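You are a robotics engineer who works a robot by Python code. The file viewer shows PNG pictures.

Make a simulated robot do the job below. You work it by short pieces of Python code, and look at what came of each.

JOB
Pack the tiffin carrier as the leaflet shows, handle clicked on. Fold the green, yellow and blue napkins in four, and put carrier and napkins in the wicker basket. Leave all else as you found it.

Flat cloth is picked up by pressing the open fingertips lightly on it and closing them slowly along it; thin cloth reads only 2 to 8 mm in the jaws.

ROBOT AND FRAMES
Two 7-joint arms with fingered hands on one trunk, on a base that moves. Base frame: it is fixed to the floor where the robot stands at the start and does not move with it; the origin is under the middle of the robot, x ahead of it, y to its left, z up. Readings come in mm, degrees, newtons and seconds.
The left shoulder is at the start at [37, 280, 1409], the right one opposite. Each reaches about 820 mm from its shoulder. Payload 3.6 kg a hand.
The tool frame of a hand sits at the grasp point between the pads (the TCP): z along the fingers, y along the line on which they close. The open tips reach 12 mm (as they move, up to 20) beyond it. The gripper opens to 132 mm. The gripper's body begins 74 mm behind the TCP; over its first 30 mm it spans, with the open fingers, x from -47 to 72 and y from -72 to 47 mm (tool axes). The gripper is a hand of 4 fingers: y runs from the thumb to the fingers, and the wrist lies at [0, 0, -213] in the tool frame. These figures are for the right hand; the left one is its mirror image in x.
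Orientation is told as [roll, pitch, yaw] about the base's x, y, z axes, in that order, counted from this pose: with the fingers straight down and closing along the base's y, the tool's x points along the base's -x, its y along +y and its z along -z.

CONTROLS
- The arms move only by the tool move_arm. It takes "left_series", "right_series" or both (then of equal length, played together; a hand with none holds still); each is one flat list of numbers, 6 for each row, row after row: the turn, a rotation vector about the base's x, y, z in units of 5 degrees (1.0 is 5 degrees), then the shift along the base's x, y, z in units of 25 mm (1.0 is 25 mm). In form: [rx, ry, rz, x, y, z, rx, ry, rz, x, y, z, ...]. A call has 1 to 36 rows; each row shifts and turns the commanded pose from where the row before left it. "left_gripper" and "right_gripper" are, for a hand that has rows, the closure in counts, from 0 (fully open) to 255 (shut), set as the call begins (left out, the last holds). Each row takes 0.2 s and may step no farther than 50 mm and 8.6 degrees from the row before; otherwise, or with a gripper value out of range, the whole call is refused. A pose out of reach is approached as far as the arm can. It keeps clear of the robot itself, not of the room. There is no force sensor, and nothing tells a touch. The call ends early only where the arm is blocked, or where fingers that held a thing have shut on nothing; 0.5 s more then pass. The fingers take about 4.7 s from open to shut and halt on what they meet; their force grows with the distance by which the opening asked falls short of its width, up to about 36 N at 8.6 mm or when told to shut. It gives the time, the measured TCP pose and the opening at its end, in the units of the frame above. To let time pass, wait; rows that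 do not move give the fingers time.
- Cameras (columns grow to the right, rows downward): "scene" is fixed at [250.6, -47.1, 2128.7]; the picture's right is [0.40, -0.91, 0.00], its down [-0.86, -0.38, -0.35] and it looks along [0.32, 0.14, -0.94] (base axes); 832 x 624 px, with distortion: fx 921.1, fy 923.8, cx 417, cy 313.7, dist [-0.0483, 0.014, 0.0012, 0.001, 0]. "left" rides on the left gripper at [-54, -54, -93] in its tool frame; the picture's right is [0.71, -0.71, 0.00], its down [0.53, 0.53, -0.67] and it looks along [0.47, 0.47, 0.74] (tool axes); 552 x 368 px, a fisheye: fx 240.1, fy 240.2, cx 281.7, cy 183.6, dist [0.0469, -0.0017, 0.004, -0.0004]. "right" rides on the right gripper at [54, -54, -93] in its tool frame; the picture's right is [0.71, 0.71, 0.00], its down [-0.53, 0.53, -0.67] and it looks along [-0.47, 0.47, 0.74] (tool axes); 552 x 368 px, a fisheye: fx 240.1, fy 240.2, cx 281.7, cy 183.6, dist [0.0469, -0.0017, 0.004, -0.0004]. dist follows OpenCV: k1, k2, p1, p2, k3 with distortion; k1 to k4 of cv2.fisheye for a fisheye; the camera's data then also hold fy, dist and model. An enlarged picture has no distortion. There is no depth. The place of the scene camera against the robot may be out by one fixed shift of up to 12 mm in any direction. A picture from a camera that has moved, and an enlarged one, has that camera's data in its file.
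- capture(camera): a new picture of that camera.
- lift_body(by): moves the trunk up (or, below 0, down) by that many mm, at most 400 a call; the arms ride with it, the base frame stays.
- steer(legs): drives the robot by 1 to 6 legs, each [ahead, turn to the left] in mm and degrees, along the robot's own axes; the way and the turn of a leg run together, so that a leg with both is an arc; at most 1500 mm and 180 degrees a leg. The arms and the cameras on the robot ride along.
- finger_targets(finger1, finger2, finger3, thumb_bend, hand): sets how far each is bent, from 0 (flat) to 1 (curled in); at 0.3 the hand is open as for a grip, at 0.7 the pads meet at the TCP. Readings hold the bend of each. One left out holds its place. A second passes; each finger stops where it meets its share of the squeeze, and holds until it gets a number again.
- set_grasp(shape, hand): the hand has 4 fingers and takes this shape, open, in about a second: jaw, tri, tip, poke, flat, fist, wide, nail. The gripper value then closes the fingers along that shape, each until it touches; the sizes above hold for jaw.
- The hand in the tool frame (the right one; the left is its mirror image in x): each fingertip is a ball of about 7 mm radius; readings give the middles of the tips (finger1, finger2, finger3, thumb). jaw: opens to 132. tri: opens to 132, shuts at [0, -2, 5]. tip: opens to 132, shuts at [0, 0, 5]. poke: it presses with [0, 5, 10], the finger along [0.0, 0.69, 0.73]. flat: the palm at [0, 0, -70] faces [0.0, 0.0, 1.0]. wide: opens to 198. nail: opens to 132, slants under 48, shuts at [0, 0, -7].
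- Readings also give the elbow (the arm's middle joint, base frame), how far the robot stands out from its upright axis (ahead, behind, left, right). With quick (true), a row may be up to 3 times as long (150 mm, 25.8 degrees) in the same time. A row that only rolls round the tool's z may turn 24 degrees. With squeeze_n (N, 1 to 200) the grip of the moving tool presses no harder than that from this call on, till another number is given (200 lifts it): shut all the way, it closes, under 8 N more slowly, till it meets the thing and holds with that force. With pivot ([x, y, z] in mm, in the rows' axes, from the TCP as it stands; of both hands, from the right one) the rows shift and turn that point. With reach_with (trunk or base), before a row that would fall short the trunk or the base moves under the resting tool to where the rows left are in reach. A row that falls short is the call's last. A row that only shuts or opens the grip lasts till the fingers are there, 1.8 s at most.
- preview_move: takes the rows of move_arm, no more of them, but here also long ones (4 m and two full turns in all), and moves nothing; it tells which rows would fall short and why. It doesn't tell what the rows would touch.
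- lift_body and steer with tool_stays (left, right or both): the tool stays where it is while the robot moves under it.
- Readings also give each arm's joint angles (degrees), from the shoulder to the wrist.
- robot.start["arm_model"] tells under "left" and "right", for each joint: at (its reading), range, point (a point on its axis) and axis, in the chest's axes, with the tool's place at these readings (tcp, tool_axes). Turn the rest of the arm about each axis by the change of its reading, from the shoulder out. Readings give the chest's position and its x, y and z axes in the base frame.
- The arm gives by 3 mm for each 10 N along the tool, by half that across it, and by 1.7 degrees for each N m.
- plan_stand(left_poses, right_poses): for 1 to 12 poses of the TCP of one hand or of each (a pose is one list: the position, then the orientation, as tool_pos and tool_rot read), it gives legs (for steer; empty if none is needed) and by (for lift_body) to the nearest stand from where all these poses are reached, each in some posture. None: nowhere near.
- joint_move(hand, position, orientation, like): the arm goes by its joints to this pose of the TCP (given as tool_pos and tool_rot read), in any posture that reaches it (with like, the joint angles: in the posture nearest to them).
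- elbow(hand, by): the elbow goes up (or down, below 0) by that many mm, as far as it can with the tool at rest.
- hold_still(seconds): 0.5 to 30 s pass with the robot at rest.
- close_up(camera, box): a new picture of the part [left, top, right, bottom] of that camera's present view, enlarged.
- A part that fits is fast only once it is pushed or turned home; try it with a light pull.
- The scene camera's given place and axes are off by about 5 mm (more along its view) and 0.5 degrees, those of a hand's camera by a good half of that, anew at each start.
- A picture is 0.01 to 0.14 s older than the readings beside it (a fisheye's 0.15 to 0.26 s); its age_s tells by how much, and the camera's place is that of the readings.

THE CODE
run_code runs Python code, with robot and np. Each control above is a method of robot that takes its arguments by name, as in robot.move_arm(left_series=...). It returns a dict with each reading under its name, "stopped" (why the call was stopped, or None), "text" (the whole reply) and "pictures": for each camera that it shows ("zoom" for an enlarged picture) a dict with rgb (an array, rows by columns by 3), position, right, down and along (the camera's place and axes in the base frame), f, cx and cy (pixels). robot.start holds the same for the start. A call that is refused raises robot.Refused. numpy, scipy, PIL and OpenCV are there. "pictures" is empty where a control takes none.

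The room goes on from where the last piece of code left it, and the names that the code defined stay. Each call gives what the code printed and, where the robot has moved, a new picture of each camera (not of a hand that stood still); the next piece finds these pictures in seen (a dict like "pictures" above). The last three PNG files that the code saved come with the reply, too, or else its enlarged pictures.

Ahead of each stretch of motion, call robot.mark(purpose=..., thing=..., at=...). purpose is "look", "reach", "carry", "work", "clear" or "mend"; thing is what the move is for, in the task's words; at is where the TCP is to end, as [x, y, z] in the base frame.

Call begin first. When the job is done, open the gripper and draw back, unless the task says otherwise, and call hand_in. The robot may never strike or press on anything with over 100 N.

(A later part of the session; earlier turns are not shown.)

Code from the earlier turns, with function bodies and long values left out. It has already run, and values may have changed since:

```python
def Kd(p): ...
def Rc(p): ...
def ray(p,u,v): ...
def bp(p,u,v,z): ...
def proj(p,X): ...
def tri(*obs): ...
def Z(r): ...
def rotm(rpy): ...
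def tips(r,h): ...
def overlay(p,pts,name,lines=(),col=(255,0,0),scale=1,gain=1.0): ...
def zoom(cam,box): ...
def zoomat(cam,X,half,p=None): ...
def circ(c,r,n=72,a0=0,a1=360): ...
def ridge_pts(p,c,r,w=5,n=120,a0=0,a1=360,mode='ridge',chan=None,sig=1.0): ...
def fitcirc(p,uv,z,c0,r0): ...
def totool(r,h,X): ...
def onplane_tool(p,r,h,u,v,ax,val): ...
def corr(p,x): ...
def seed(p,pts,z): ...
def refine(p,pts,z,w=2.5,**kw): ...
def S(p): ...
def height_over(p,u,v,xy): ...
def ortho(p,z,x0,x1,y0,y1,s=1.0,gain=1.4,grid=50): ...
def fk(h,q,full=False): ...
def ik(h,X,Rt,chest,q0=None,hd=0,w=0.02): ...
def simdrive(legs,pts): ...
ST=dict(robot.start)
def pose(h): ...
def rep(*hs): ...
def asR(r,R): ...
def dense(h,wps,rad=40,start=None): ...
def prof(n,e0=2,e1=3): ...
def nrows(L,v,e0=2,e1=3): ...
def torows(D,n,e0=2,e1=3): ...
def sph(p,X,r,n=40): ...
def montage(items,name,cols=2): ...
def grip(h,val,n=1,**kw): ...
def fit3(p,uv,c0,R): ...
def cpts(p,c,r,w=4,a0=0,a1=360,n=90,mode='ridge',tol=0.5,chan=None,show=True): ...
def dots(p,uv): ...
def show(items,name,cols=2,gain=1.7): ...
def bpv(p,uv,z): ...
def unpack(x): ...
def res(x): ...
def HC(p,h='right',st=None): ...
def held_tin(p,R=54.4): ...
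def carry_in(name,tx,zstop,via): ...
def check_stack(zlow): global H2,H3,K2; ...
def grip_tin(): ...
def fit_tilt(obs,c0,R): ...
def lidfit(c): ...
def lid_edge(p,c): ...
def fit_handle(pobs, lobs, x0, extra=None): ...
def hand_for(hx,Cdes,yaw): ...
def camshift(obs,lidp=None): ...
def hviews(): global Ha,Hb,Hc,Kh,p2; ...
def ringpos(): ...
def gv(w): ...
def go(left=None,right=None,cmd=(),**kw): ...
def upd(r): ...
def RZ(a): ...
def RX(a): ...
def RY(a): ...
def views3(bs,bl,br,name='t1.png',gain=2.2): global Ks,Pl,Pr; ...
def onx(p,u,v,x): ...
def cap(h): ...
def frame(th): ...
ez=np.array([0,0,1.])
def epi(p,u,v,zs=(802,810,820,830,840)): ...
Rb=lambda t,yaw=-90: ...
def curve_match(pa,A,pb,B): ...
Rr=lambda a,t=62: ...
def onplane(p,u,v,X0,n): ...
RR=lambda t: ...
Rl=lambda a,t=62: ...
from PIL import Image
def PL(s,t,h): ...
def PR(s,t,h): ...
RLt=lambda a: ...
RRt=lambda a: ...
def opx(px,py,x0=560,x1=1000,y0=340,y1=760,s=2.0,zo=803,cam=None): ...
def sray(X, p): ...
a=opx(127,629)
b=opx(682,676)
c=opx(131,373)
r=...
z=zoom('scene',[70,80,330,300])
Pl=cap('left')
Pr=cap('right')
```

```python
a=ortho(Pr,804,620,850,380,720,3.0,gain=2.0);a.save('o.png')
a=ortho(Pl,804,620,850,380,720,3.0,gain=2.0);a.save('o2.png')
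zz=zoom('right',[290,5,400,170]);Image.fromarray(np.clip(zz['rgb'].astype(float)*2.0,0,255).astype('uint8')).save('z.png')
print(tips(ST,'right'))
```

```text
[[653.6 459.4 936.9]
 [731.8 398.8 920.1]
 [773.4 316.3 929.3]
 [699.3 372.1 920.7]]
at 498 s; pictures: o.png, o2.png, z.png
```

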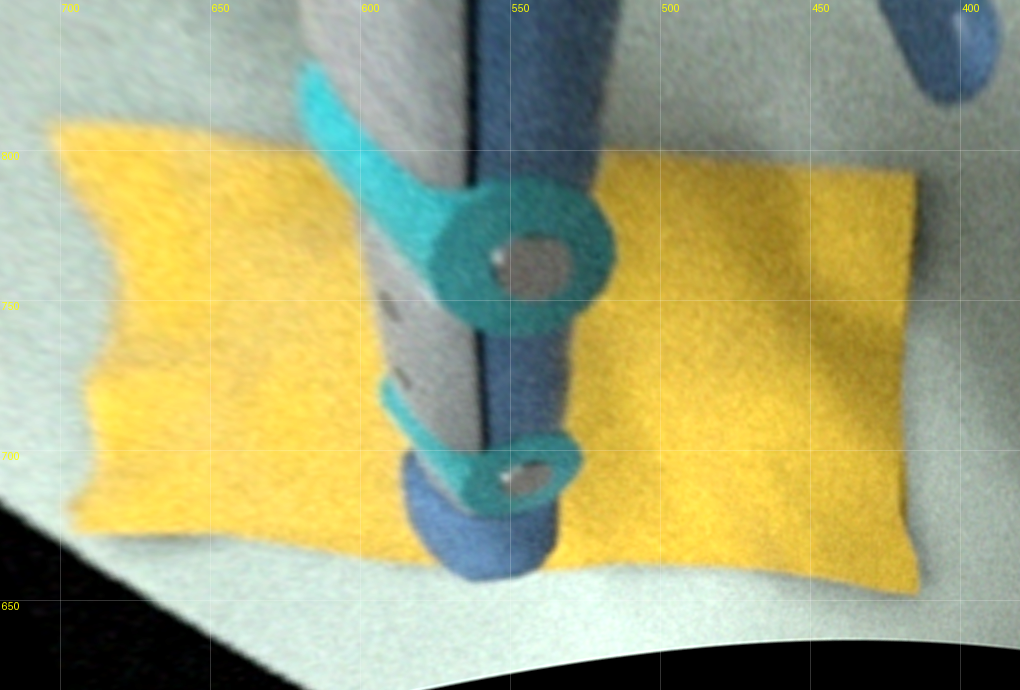

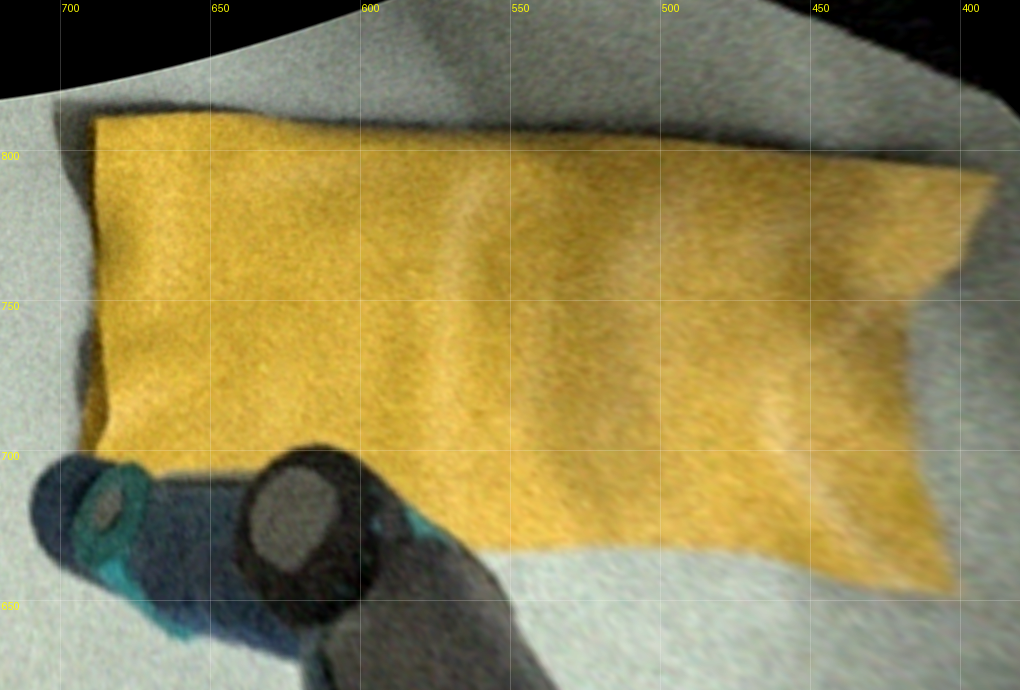

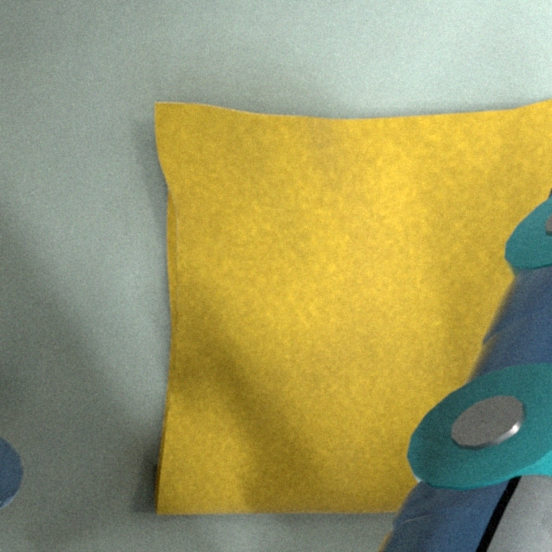

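```python
th=-4;u,v=frame(th)
E=np.array([724.,421,803])
R2=rotm([0,0,th])
G=E+(7+29)*v
robot.mark(purpose='reach',thing='yellow napkin',at=[726,457,813])
r=go(right=[(G+np.array([-2,-14,70]),rotm([0,0,-16])),(G+30*ez,R2)],rg=gv(44),v=18,rad=25,squeeze_n=25)
rep('right');print(tips(ST,'right'))
Pr=cap('right')
a=ortho(Pr,804,630,830,380,580,4.0,gain=2.0);a.save('o.png')
```

```text
right [725.5, 456.5, 832.6] [0.1, -0.1, -4.0] w 44.2 tip q [99.7, 35.6, -100.3, 101.2, 97.3, -63.8, -4.0] elb [659.1, 203.0, 1171.1]
t 501.1 base [304.6, 533.3, -0.1] chest [314.6, 533.1, 1098.4]
[[629.1 463.4 842.8]
 [728.1 485.8 827.3]
 [815.3 450.2 836.9]
 [723.8 427.7 828. ]]
at 501 s; pictures: scene, right, o.png
```

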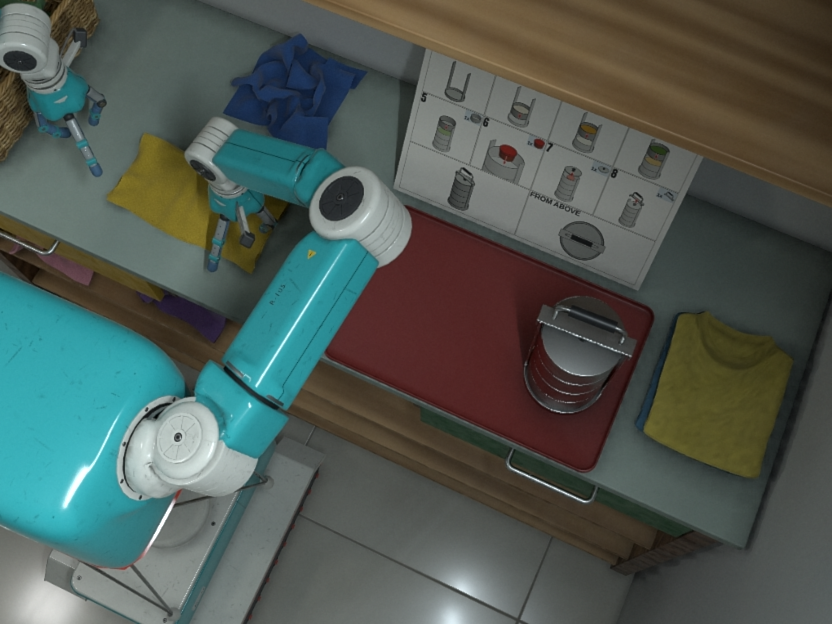

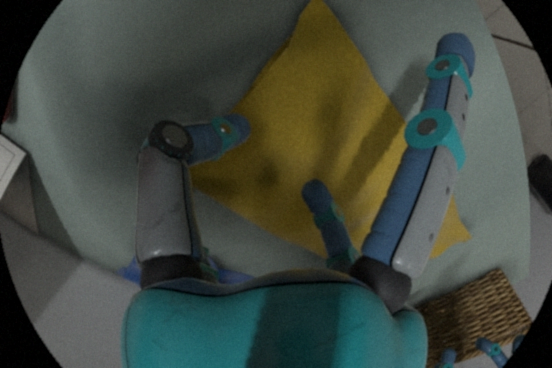

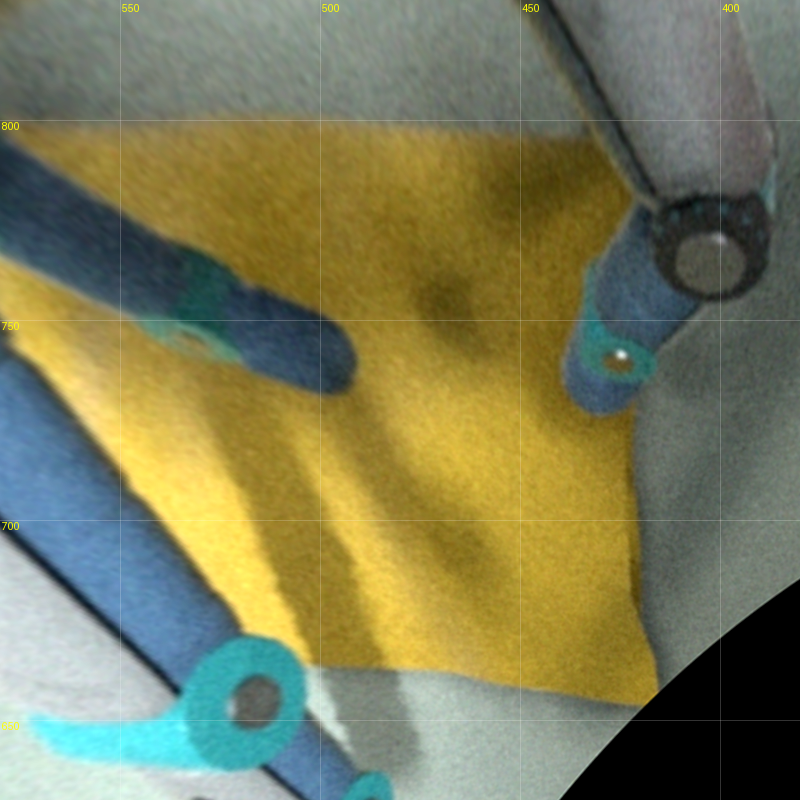

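```python
G=np.array([726.,458.8,812.5])
r=go(right=[(G,R2)],v=8,squeeze_n=25);rep('right')
robot.mark(purpose='work',thing='yellow napkin',at=[727,470,860])
r=grip('right',255,n=1,squeeze_n=25);rep('right');print(tips(ST,'right'))
if ST['right_opening']>8 if 'right_opening' in ST else False:
    r=grip('right',255,n=1,squeeze_n=25);rep('right')
print([k for k in ST.keys()])
```

```text
right [726.4, 459.5, 814.1] [0.1, -0.1, -4.1] w 45.1 tip q [97.8, 34.0, -101.0, 99.7, 95.5, -62.6, -3.6] elb [661.9, 208.0, 1158.1]
t 502.4 base [304.6, 533.3, -0.1] chest [314.3, 533.1, 1098.5]
right [726.6, 459.1, 812.9] [0.1, -0.1, -4.1] w 0.0 tip q [97.7, 34.0, -101.1, 99.8, 95.4, -62.6, -3.5] elb [662.0, 208.0, 1157.1]
t 505.3 base [304.6, 533.3, -0.1] chest [314.6, 533.1, 1098.4]
[[638.  465.5 815.9]
 [727.  466.4 808.9]
 [813.9 451.7 814.8]
 [726.8 460.7 809.9]]
['stopped', 'text', 'time', 'left_tool_pos', 'left_tool_rot', 'left_grip_width', 'left_shape', 'left_bend', 'left_fingertips', 'left_joint angles', 'left_elbow', 'right_tool_pos', 'right_tool_rot', 'right_grip_width', 'right_shape', 'right_bend', 'right_fingertips', 'right_joint angles', 'right_elbow', 'trunk travel left (down, up)', 'robot x, y, heading', 'stands out', 'chest position', 'chest axes', 'pictures', 'arm_model', "left joints allow a turn about the tool's z of", "right joints allow a turn about the tool's z of", 'stopped in row 5 (right hand)', 'stopped in row 6 (right hand)', 'right hand out of reach, approached as far as the arm can']
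at 505 s; pictures: scene, right
```

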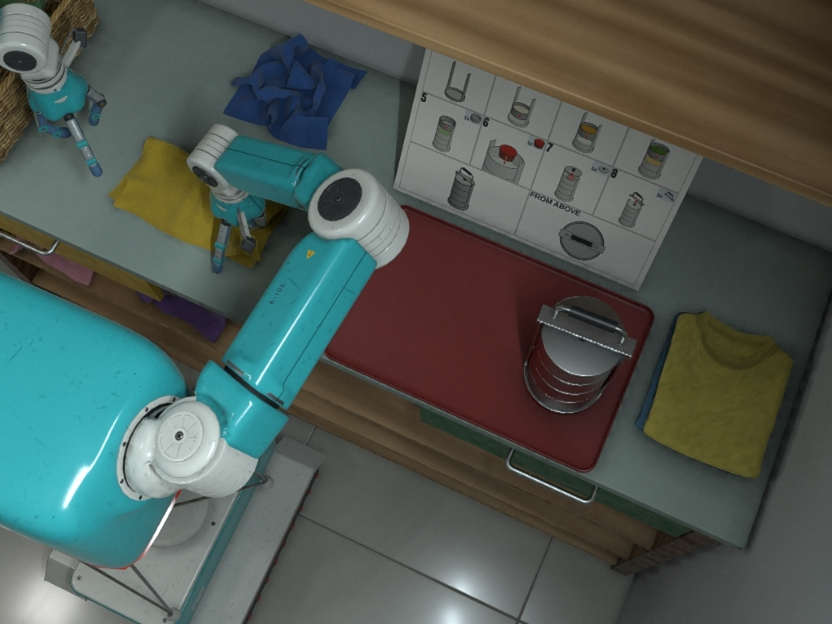

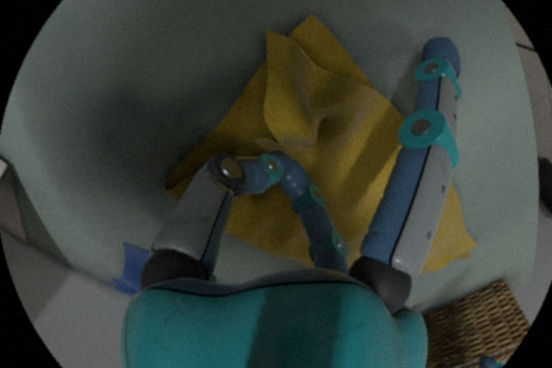

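```python
zz=zoom('right',[150,0,400,250]);Image.fromarray(np.clip(zz['rgb'].astype(float)*2.4,0,255).astype('uint8')).resize((900,900),Image.LANCZOS).save('z.png')
zl=zoom('left',[310,0,552,200]);Image.fromarray(np.clip(zl['rgb'].astype(float)*2.2,0,255).astype('uint8')).save('l.png')
z=zoom('scene',[70,80,330,300])
ortho(z,803,620,850,380,720,3.0).save('o.png')
```

```text
at 505 s; pictures: z.png, l.png, o.png
```

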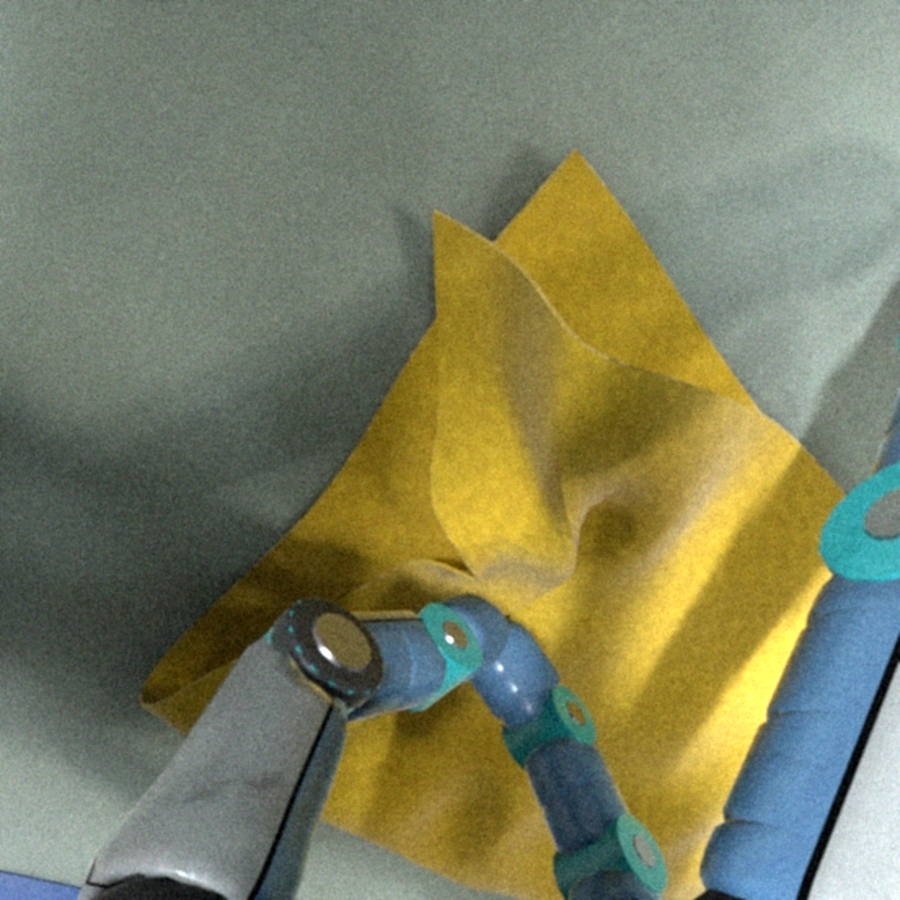

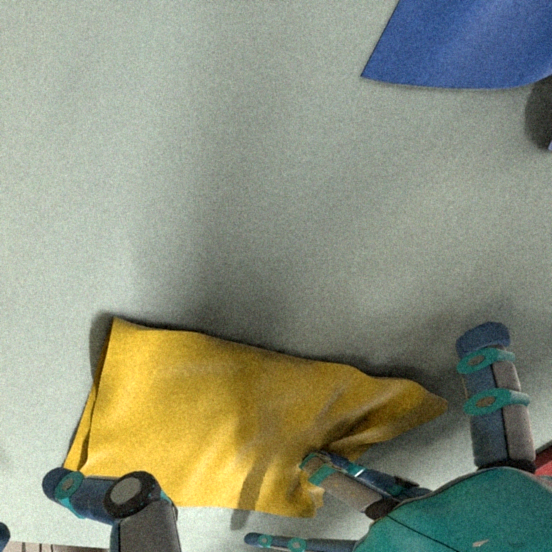

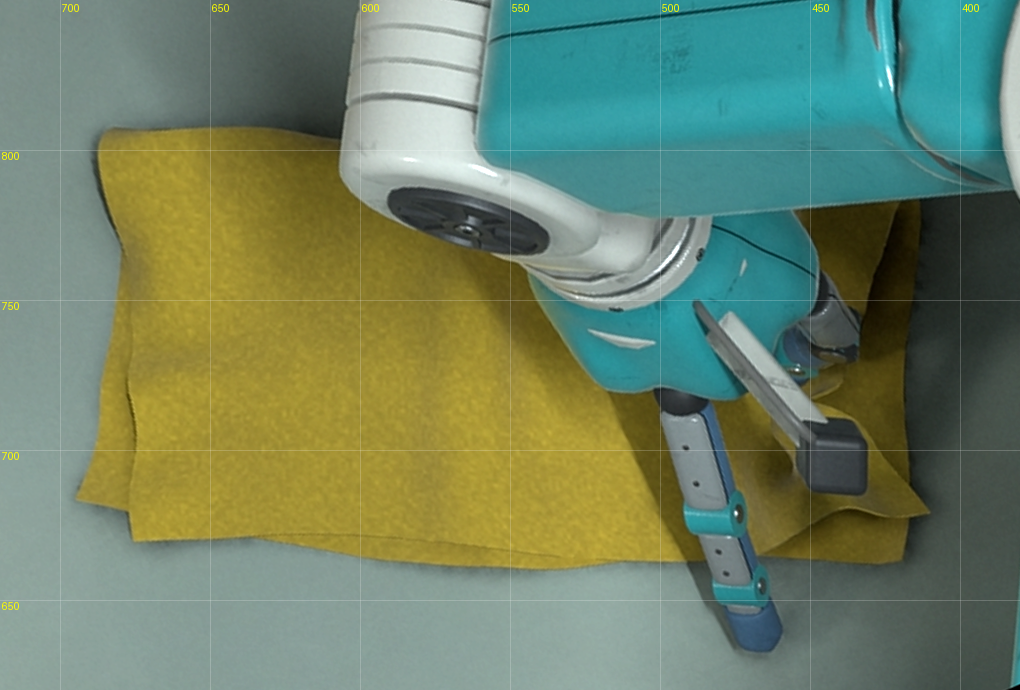

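```python
robot.mark(purpose='mend',thing='yellow napkin',at=[725,445,813])
rows=[]
for i in range(8): rows+=[0,0,0,-0.07*1.75/25,-1.75/25,0]
r=robot.move_arm(right_series=rows,right_gripper=gv(44));upd(r);rep('right');print(tips(ST,'right'))
robot.mark(purpose='reach',thing='yellow napkin',at=[730,660,840])
r=go(right=[((725,444,840),None),((720,400,890),None),((705,310,930),rotm([0,0,-20]))],
     left=[((734,715,912),rotm([0,0,35])),((732,680,880),rotm([0,0,12])),((730,660,845),rotm([0,0,0]))],lg=gv(36),v=20,rad=25)
rep('left','right');print(tips(ST,'left'))
z=zoom('scene',[70,80,330,300])
ortho(z,803,620,850,380,720,3.0).save('o.png')
Pl=cap('left')
ortho(Pl,804,640,840,560,760,4.0,gain=2.0).save('o2.png')
```

```text
right [725.7, 445.4, 813.9] [0.1, -0.1, -4.1] w 41.3 tip q [97.5, 36.4, -101.4, 101.7, 94.8, -62.4, -4.0] elb [658.9, 195.2, 1158.9]
t 507.4 base [304.6, 533.3, -0.1] chest [314.6, 533.2, 1098.4]
[[632.3 452.4 819.4]
 [727.4 472.  808.4]
 [819.4 438.6 820.3]
 [723.9 419.1 808.5]]
left [730.2, 660.2, 845.2] [0.1, 0.0, 0.1] w 37.0 tip q [108.7, 42.0, -112.2, 106.0, -75.4, 55.1, -14.4] elb [641.9, 885.1, 1218.9]
right [705.6, 309.3, 929.2] [-0.1, 0.0, -19.6] w 43.0 tip q [107.0, 66.9, -100.0, 119.2, 104.9, -70.5, -2.5] elb [575.2, 66.1, 1233.0]
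t 511.1 base [304.6, 533.3, -0.1] chest [314.8, 533.3, 1097.0]
[[821.7 660.4 851. ]
 [730.5 684.8 839.7]
 [633.5 660.1 854.8]
 [730.2 634.9 840.2]]
at 511 s; pictures: scene, right, left, o.png, o2.png
```

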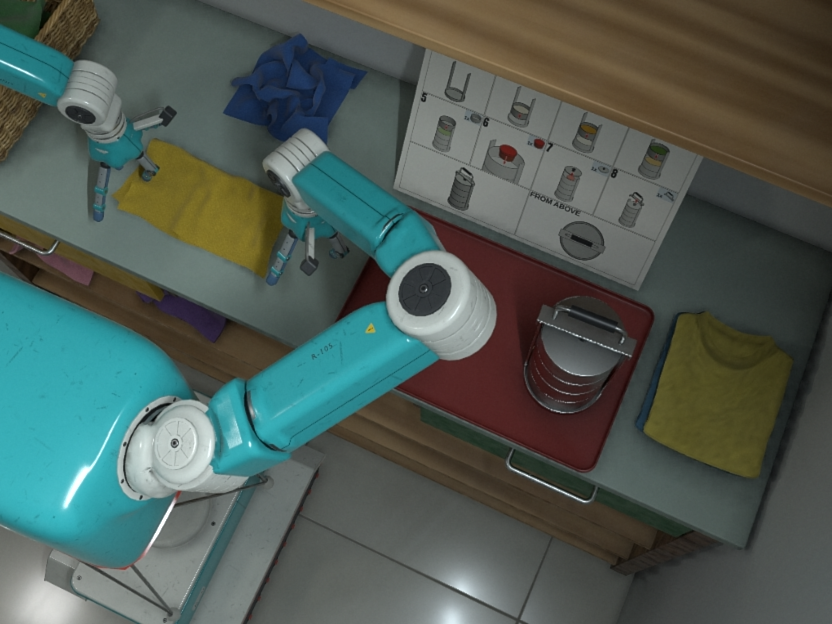

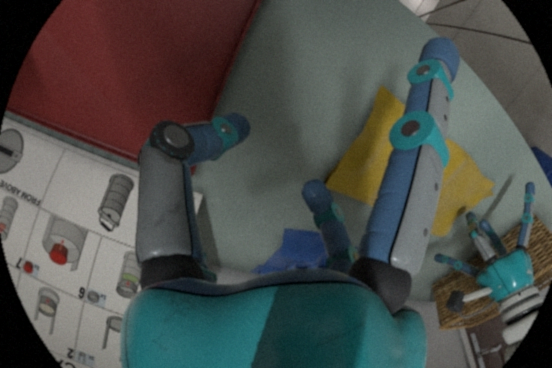

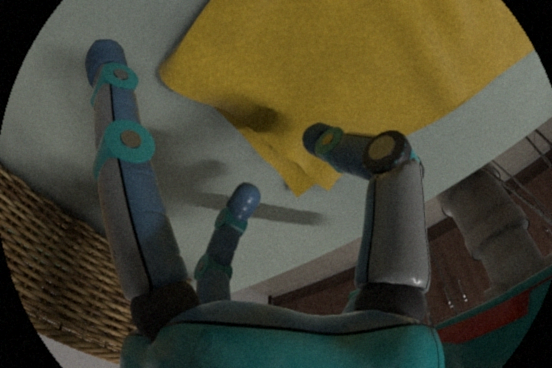

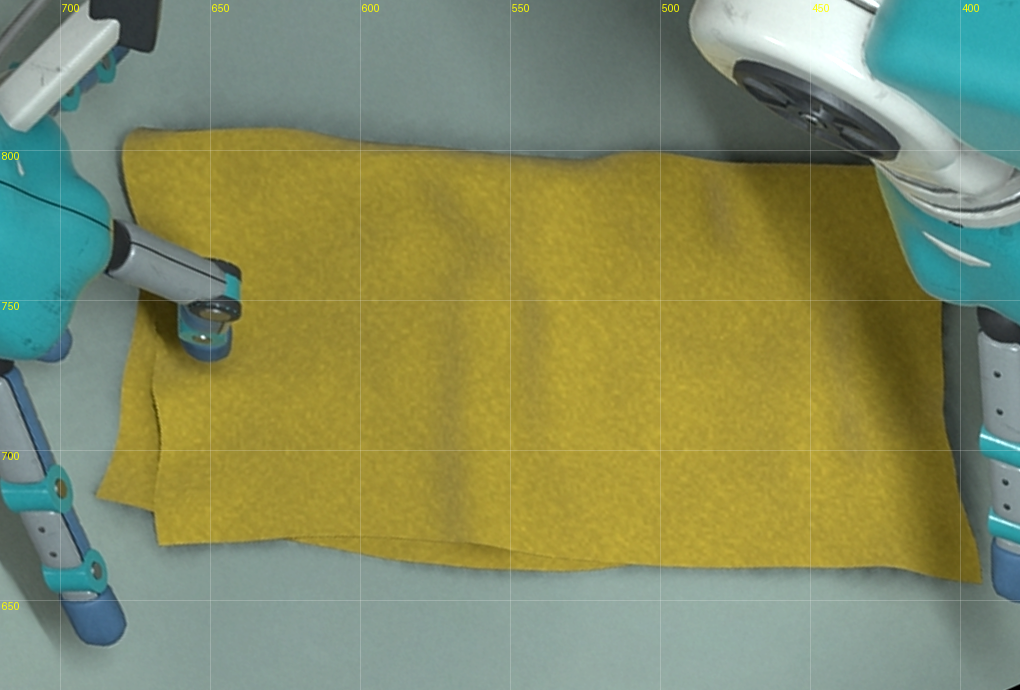

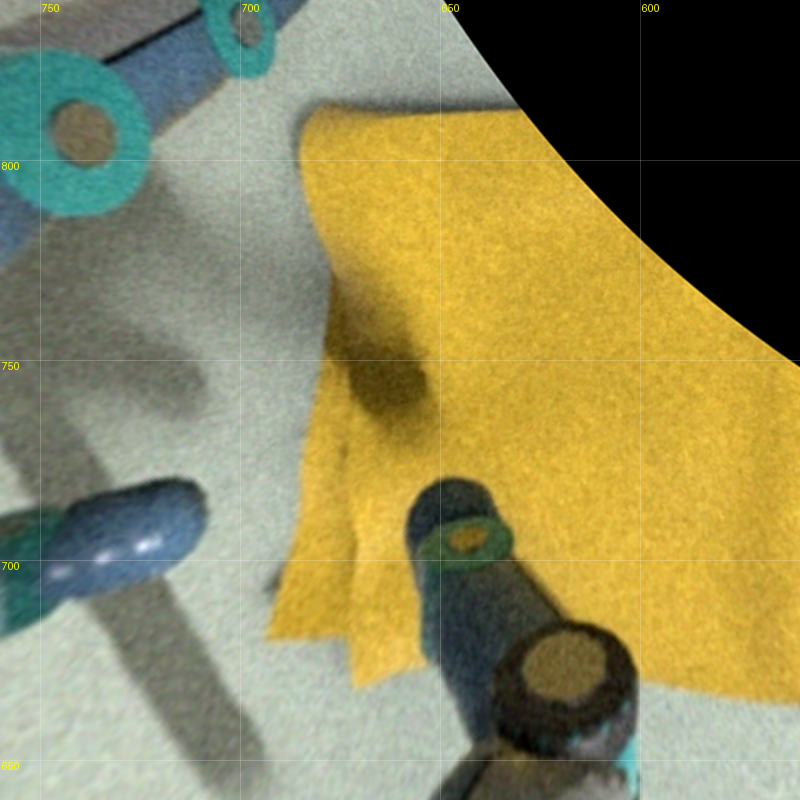

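```python
r=go(left=[((721,657.5,822),rotm([0,0,-3]))],v=12)
rep('left');T=tips(ST,'left');print(T)
zz=zoom('left',[215,105,345,235]);Image.fromarray(np.clip(zz['rgb'].astype(float)*2.2,0,255).astype('uint8')).resize((900,900),Image.LANCZOS).save('z.png')
Pl0=Pl;Pl=cap('left')
ortho(Pl,803,660,780,620,720,7.0,gain=2.0,grid=10).save('o2.png')
z=zoom('scene',[100,150,160,210])
ortho(z,803,660,780,620,720,7.0,grid=10).save('o.png')
```

```text
left [721.3, 657.8, 822.0] [0.2, 0.2, -3.0] w 37.0 tip q [106.6, 40.3, -113.2, 106.7, -78.7, 53.1, -14.4] elb [647.0, 879.9, 1206.1]
t 512.1 base [304.6, 533.3, -0.1] chest [314.8, 533.2, 1097.0]
[[812.7 653.1 827.5]
 [722.9 682.4 816.6]
 [624.8 662.9 831.9]
 [720.  632.6 816.9]]
at 512 s; pictures: scene, left, z.png, o2.png, o.png
```

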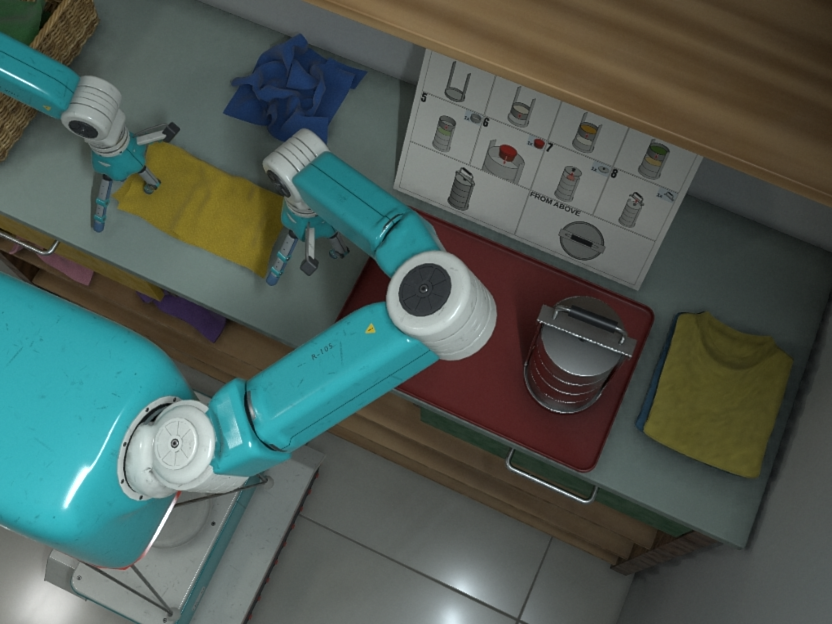

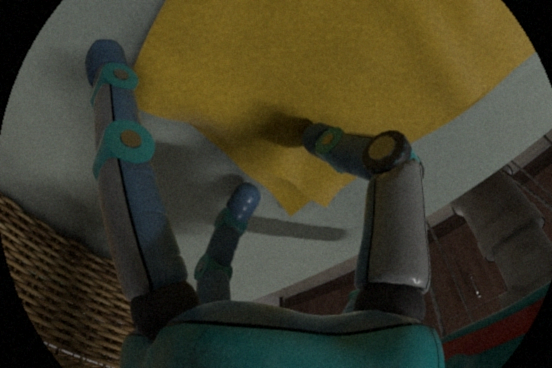

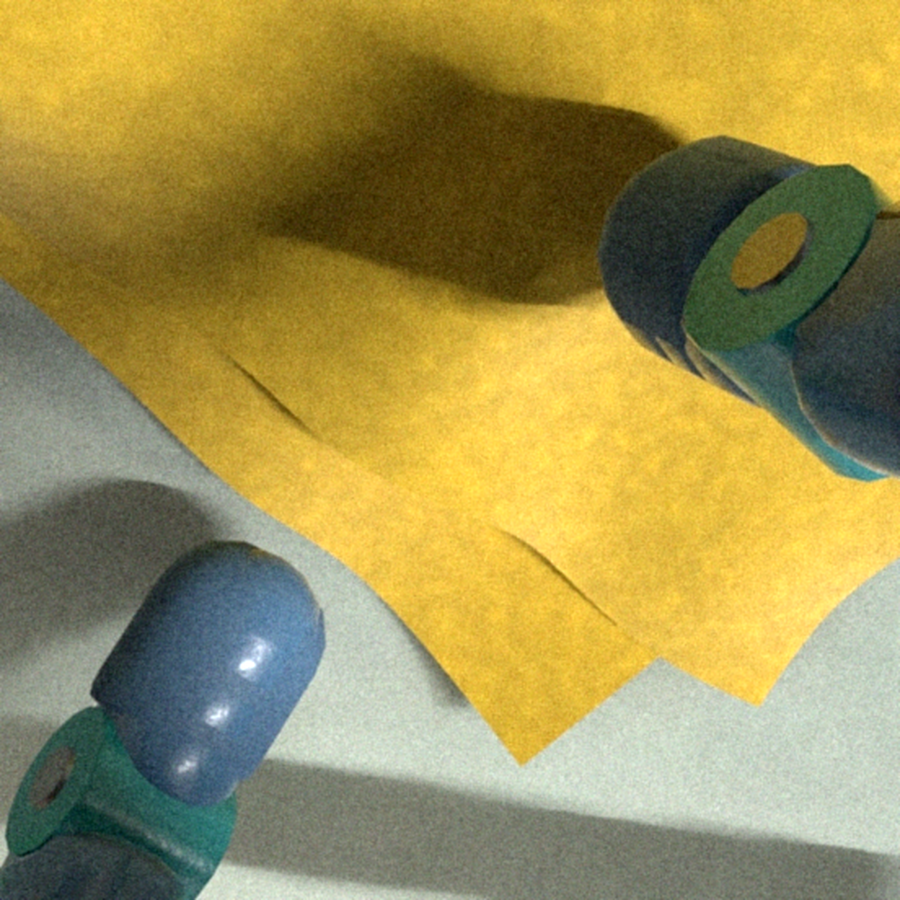

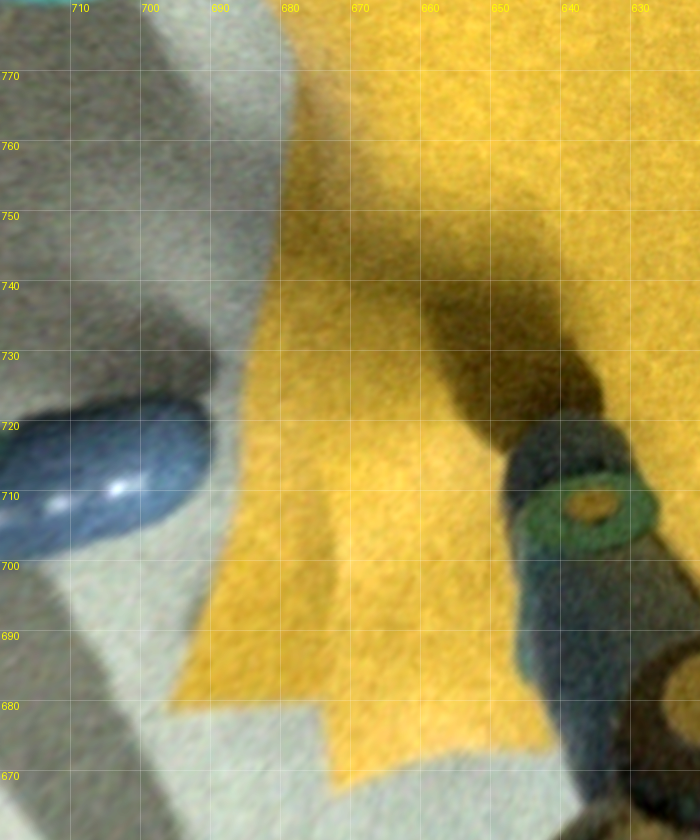

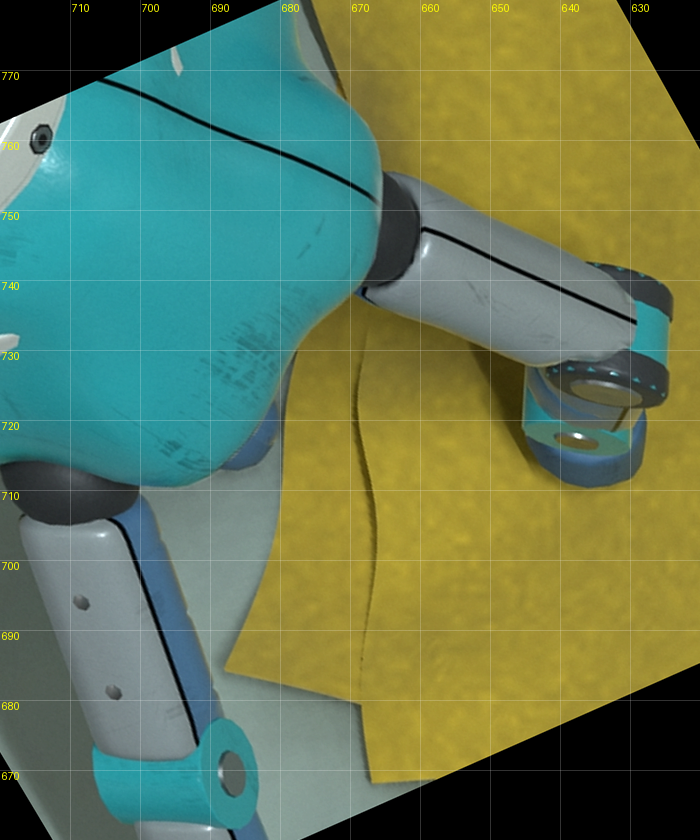

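```python
r=go(left=[((721.3,656.3,812),rotm([0,0,-3]))],v=6,squeeze_n=25);rep('left');print(tips(ST,'left'))
robot.mark(purpose='work',thing='yellow napkin',at=[720,637,812])
u,v=frame(-3)
rows=[]
for i in range(8): rows+=[0,0,0]+list(-v*2.4/25)
r=robot.move_arm(left_series=rows,left_gripper=255,squeeze_n=25);upd(r);rep('left');print(r['stopped'],tips(ST,'left'))
zz=zoom('left',[150,40,400,260]);Image.fromarray(np.clip(zz['rgb'].astype(float)*2.2,0,255).astype('uint8')).resize((1000,int(1000*zz['rgb'].shape[0]/zz['rgb'].shape[1])),Image.LANCZOS).save('z.png')
z=zoom('scene',[70,80,330,300])
ortho(z,803,620,850,380,720,3.0).save('o.png')
zr=zoom('right',[420,160,530,270]);Image.fromarray(np.clip(zr['rgb'].astype(float)*2.0,0,255).astype('uint8')).save('r.png')
```

```text
left [720.6, 655.5, 815.2] [0.1, 0.1, -3.0] w 38.2 tip q [105.8, 39.5, -113.4, 106.2, -79.5, 52.4, -13.8] elb [649.0, 877.1, 1201.1]
t 513.0 base [304.6, 533.3, -0.1] chest [314.3, 533.1, 1097.1]
[[812.  650.8 820.8]
 [722.2 680.1 809.7]
 [624.1 660.6 825. ]
 [719.6 632.  809.5]]
left [720.4, 638.0, 814.1] [0.1, 0.0, -2.9] w 10.3 tip q [105.8, 36.8, -112.3, 104.5, -79.1, 53.0, -12.4] elb [652.9, 863.1, 1198.1]
t 515.1 base [304.6, 533.3, -0.1] chest [314.5, 533.4, 1097.1]
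None [[805.5 633.8 814. ]
 [719.6 641.7 814.8]
 [644.8 641.  811.1]
 [720.4 631.3 811. ]]
at 515 s; pictures: scene, left, z.png, o.png, r.png
```

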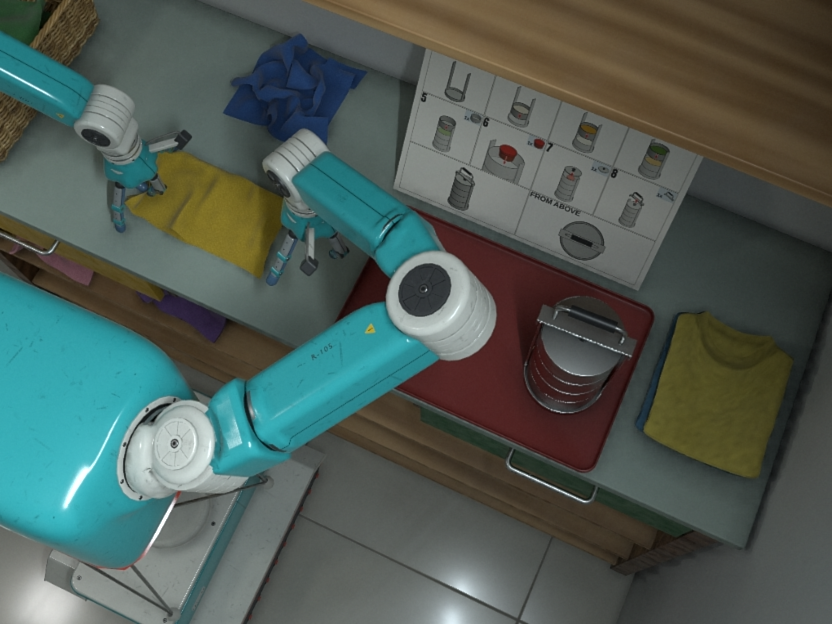

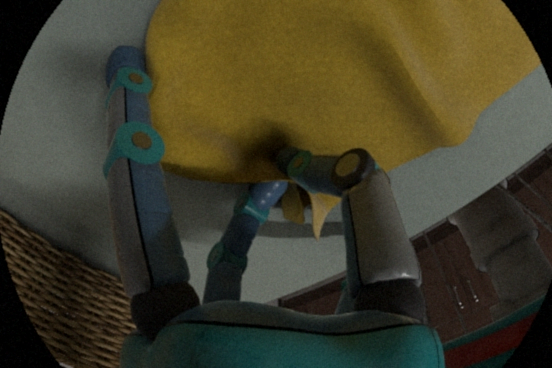

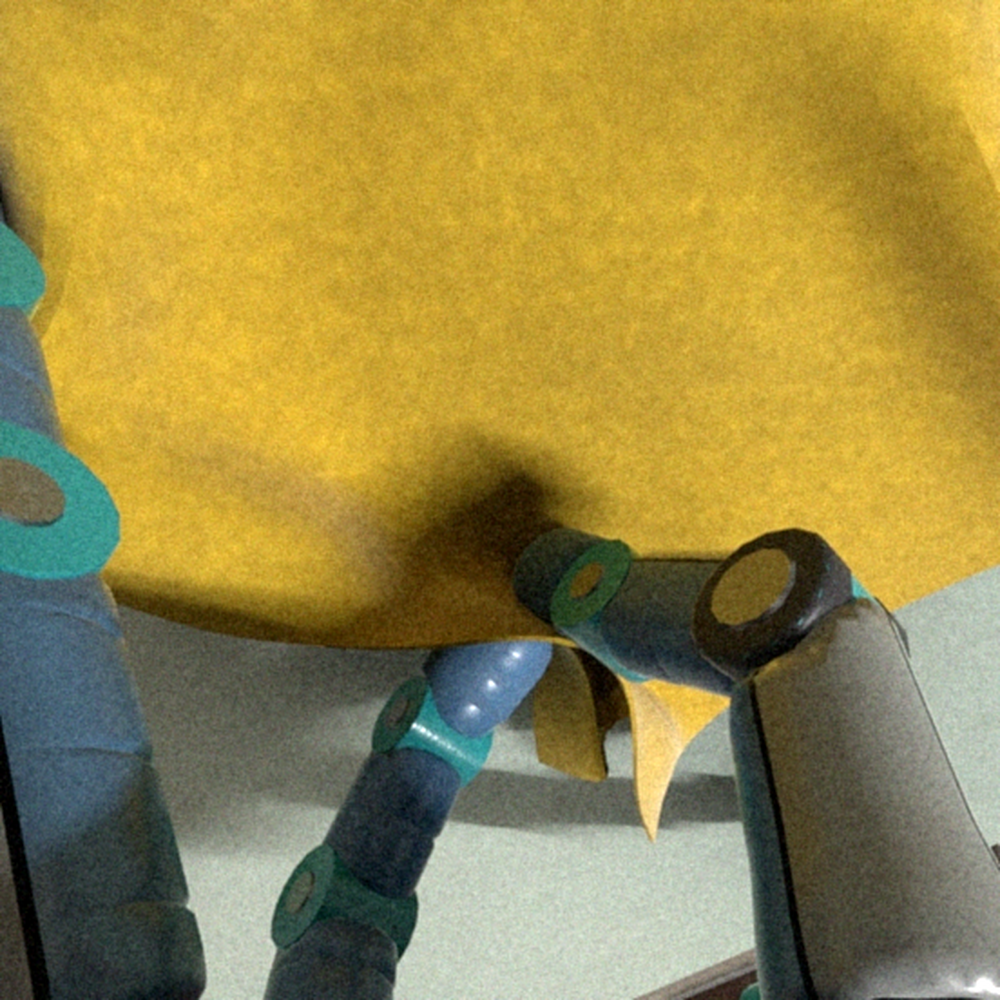

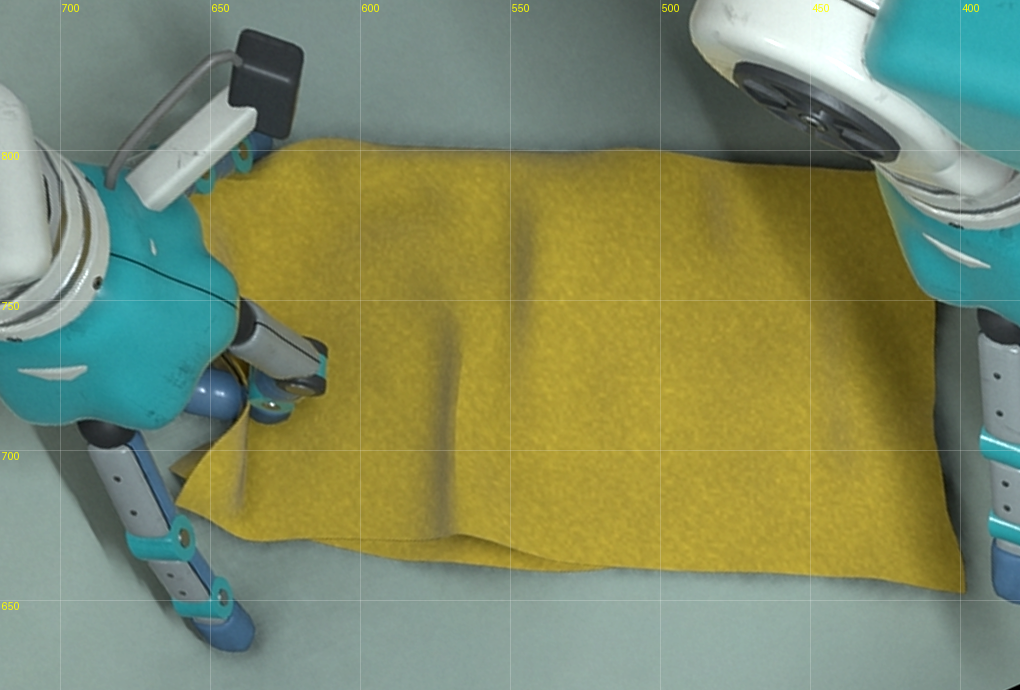

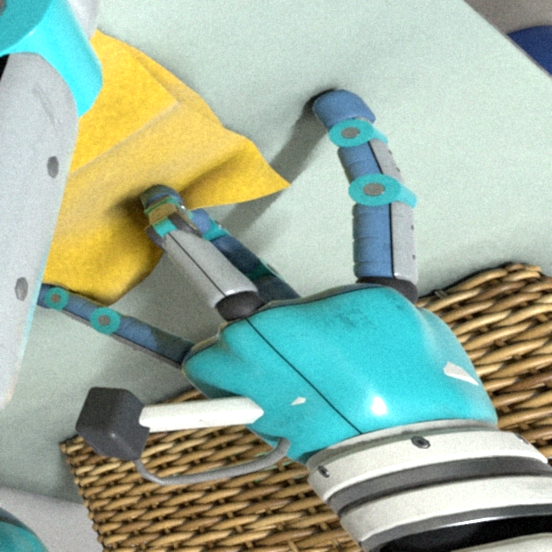

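```python
r=robot.hold_still(seconds=0.5);upd(r);rep('left','right');print(tips(ST,'left'),ST['left_bend'])
zz=zoom('left',[200,110,370,260]);Image.fromarray(np.clip(zz['rgb'].astype(float)*2.4,0,255).astype('uint8')).resize((900,int(900*zz['rgb'].shape[0]/zz['rgb'].shape[1])),Image.LANCZOS).save('z.png')
z=zoom('scene',[100,130,200,230]);Image.fromarray(np.clip(z['rgb'].astype(float)*1.5,0,255).astype('uint8')).save('s.png')
```

```text
left [720.4, 637.9, 814.1] [0.1, 0.0, -2.9] w 10.3 tip q [105.8, 36.7, -112.3, 104.5, -79.1, 53.0, -12.4] elb [652.9, 863.1, 1198.1]
right [704.9, 308.9, 928.6] [-0.1, 0.0, -19.5] w 43.0 tip q [107.0, 67.0, -100.1, 119.2, 104.8, -70.4, -2.5] elb [575.2, 66.1, 1233.0]
t 515.6 base [304.6, 533.3, -0.1] chest [314.5, 533.3, 1097.1]
[[805.5 633.7 814. ]
 [719.6 641.6 814.8]
 [644.8 640.9 811.1]
 [720.4 631.2 811. ]] [0.17, 0.73, 0.27, 0.68]
at 516 s; pictures: scene, z.png, s.png
```

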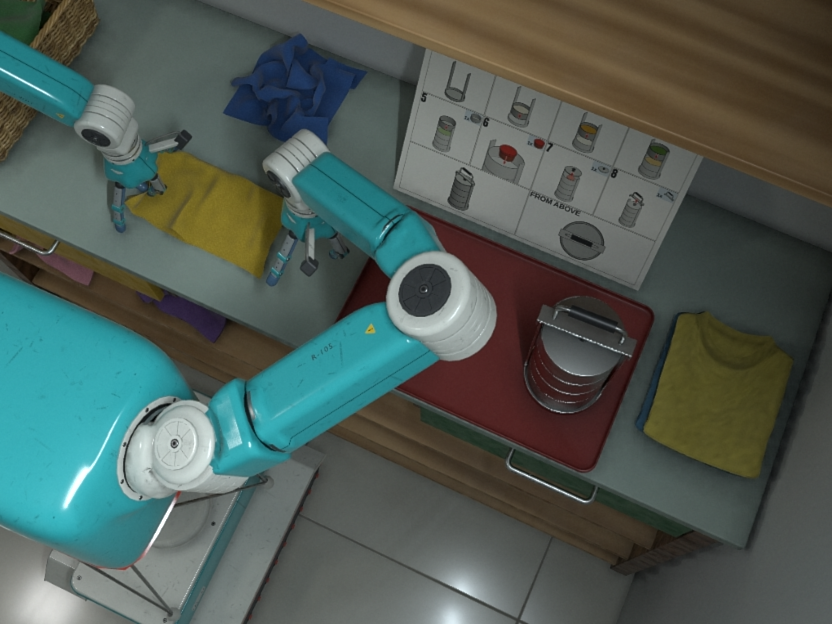

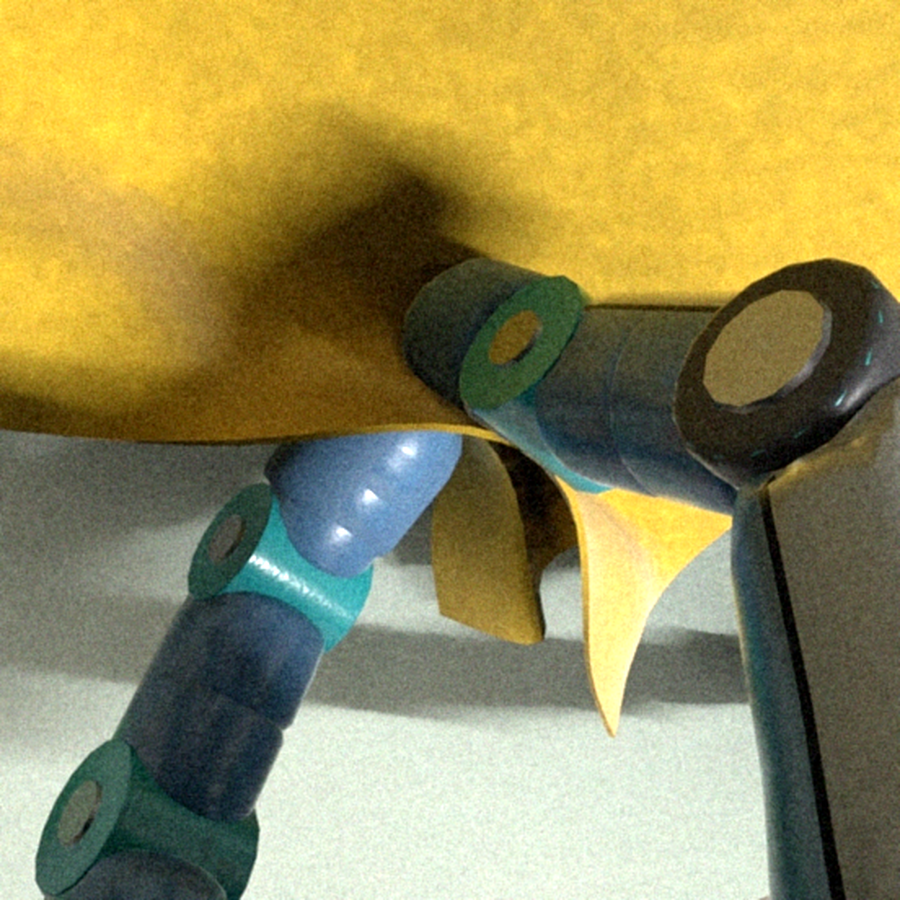

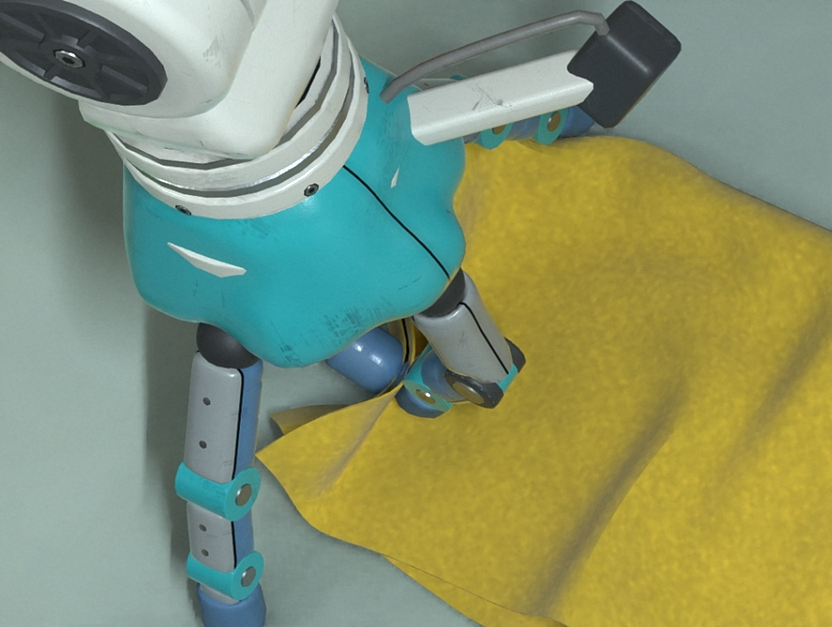

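```python
robot.mark(purpose='work',thing='yellow napkin',at=[718,598,880])
RT=lambda a:RZ(-3)@RX(a)@rotm([0,0,0])
print((RT(20)@np.array([0,0,1.])).round(2))
r=go(left=[((720,634,835),None),((719,620,862),RT(2)),((718,598,881),RT(5))],right=[((705,290,935),None),((708,260,945),None),((712,225,955),None)],v=12,rad=20,cmd=('left',),squeeze_n=25)
rep('left','right');print(r['stopped'])
z=zoom('scene',[70,80,330,300])
ortho(z,803,620,850,380,720,3.0).save('o.png')
Pl=cap('left');Pr=cap('right')
Image.fromarray(np.clip(Pl['rgb'].astype(float)*2.0,0,255).astype('uint8')).resize((1104,736),Image.LANCZOS).save('l.png')
```

```text
[ 0.   0.3 -0.9]
left [716.6, 578.6, 881.3] [4.7, -0.3, -3.4] w 9.8 tip q [113.3, 29.0, -105.6, 98.3, -70.0, 64.3, -11.4] elb [648.0, 807.9, 1231.1]
right [712.4, 225.1, 954.7] [0.0, 0.0, -19.5] w 43.0 tip q [107.0, 80.4, -100.4, 117.5, 107.0, -75.3, -17.4] elb [520.1, 17.1, 1233.9]
t 518.2 base [304.6, 533.3, -0.1] chest [314.8, 533.1, 1097.8]
None
at 518 s; pictures: scene, right, left, o.png, l.png
```

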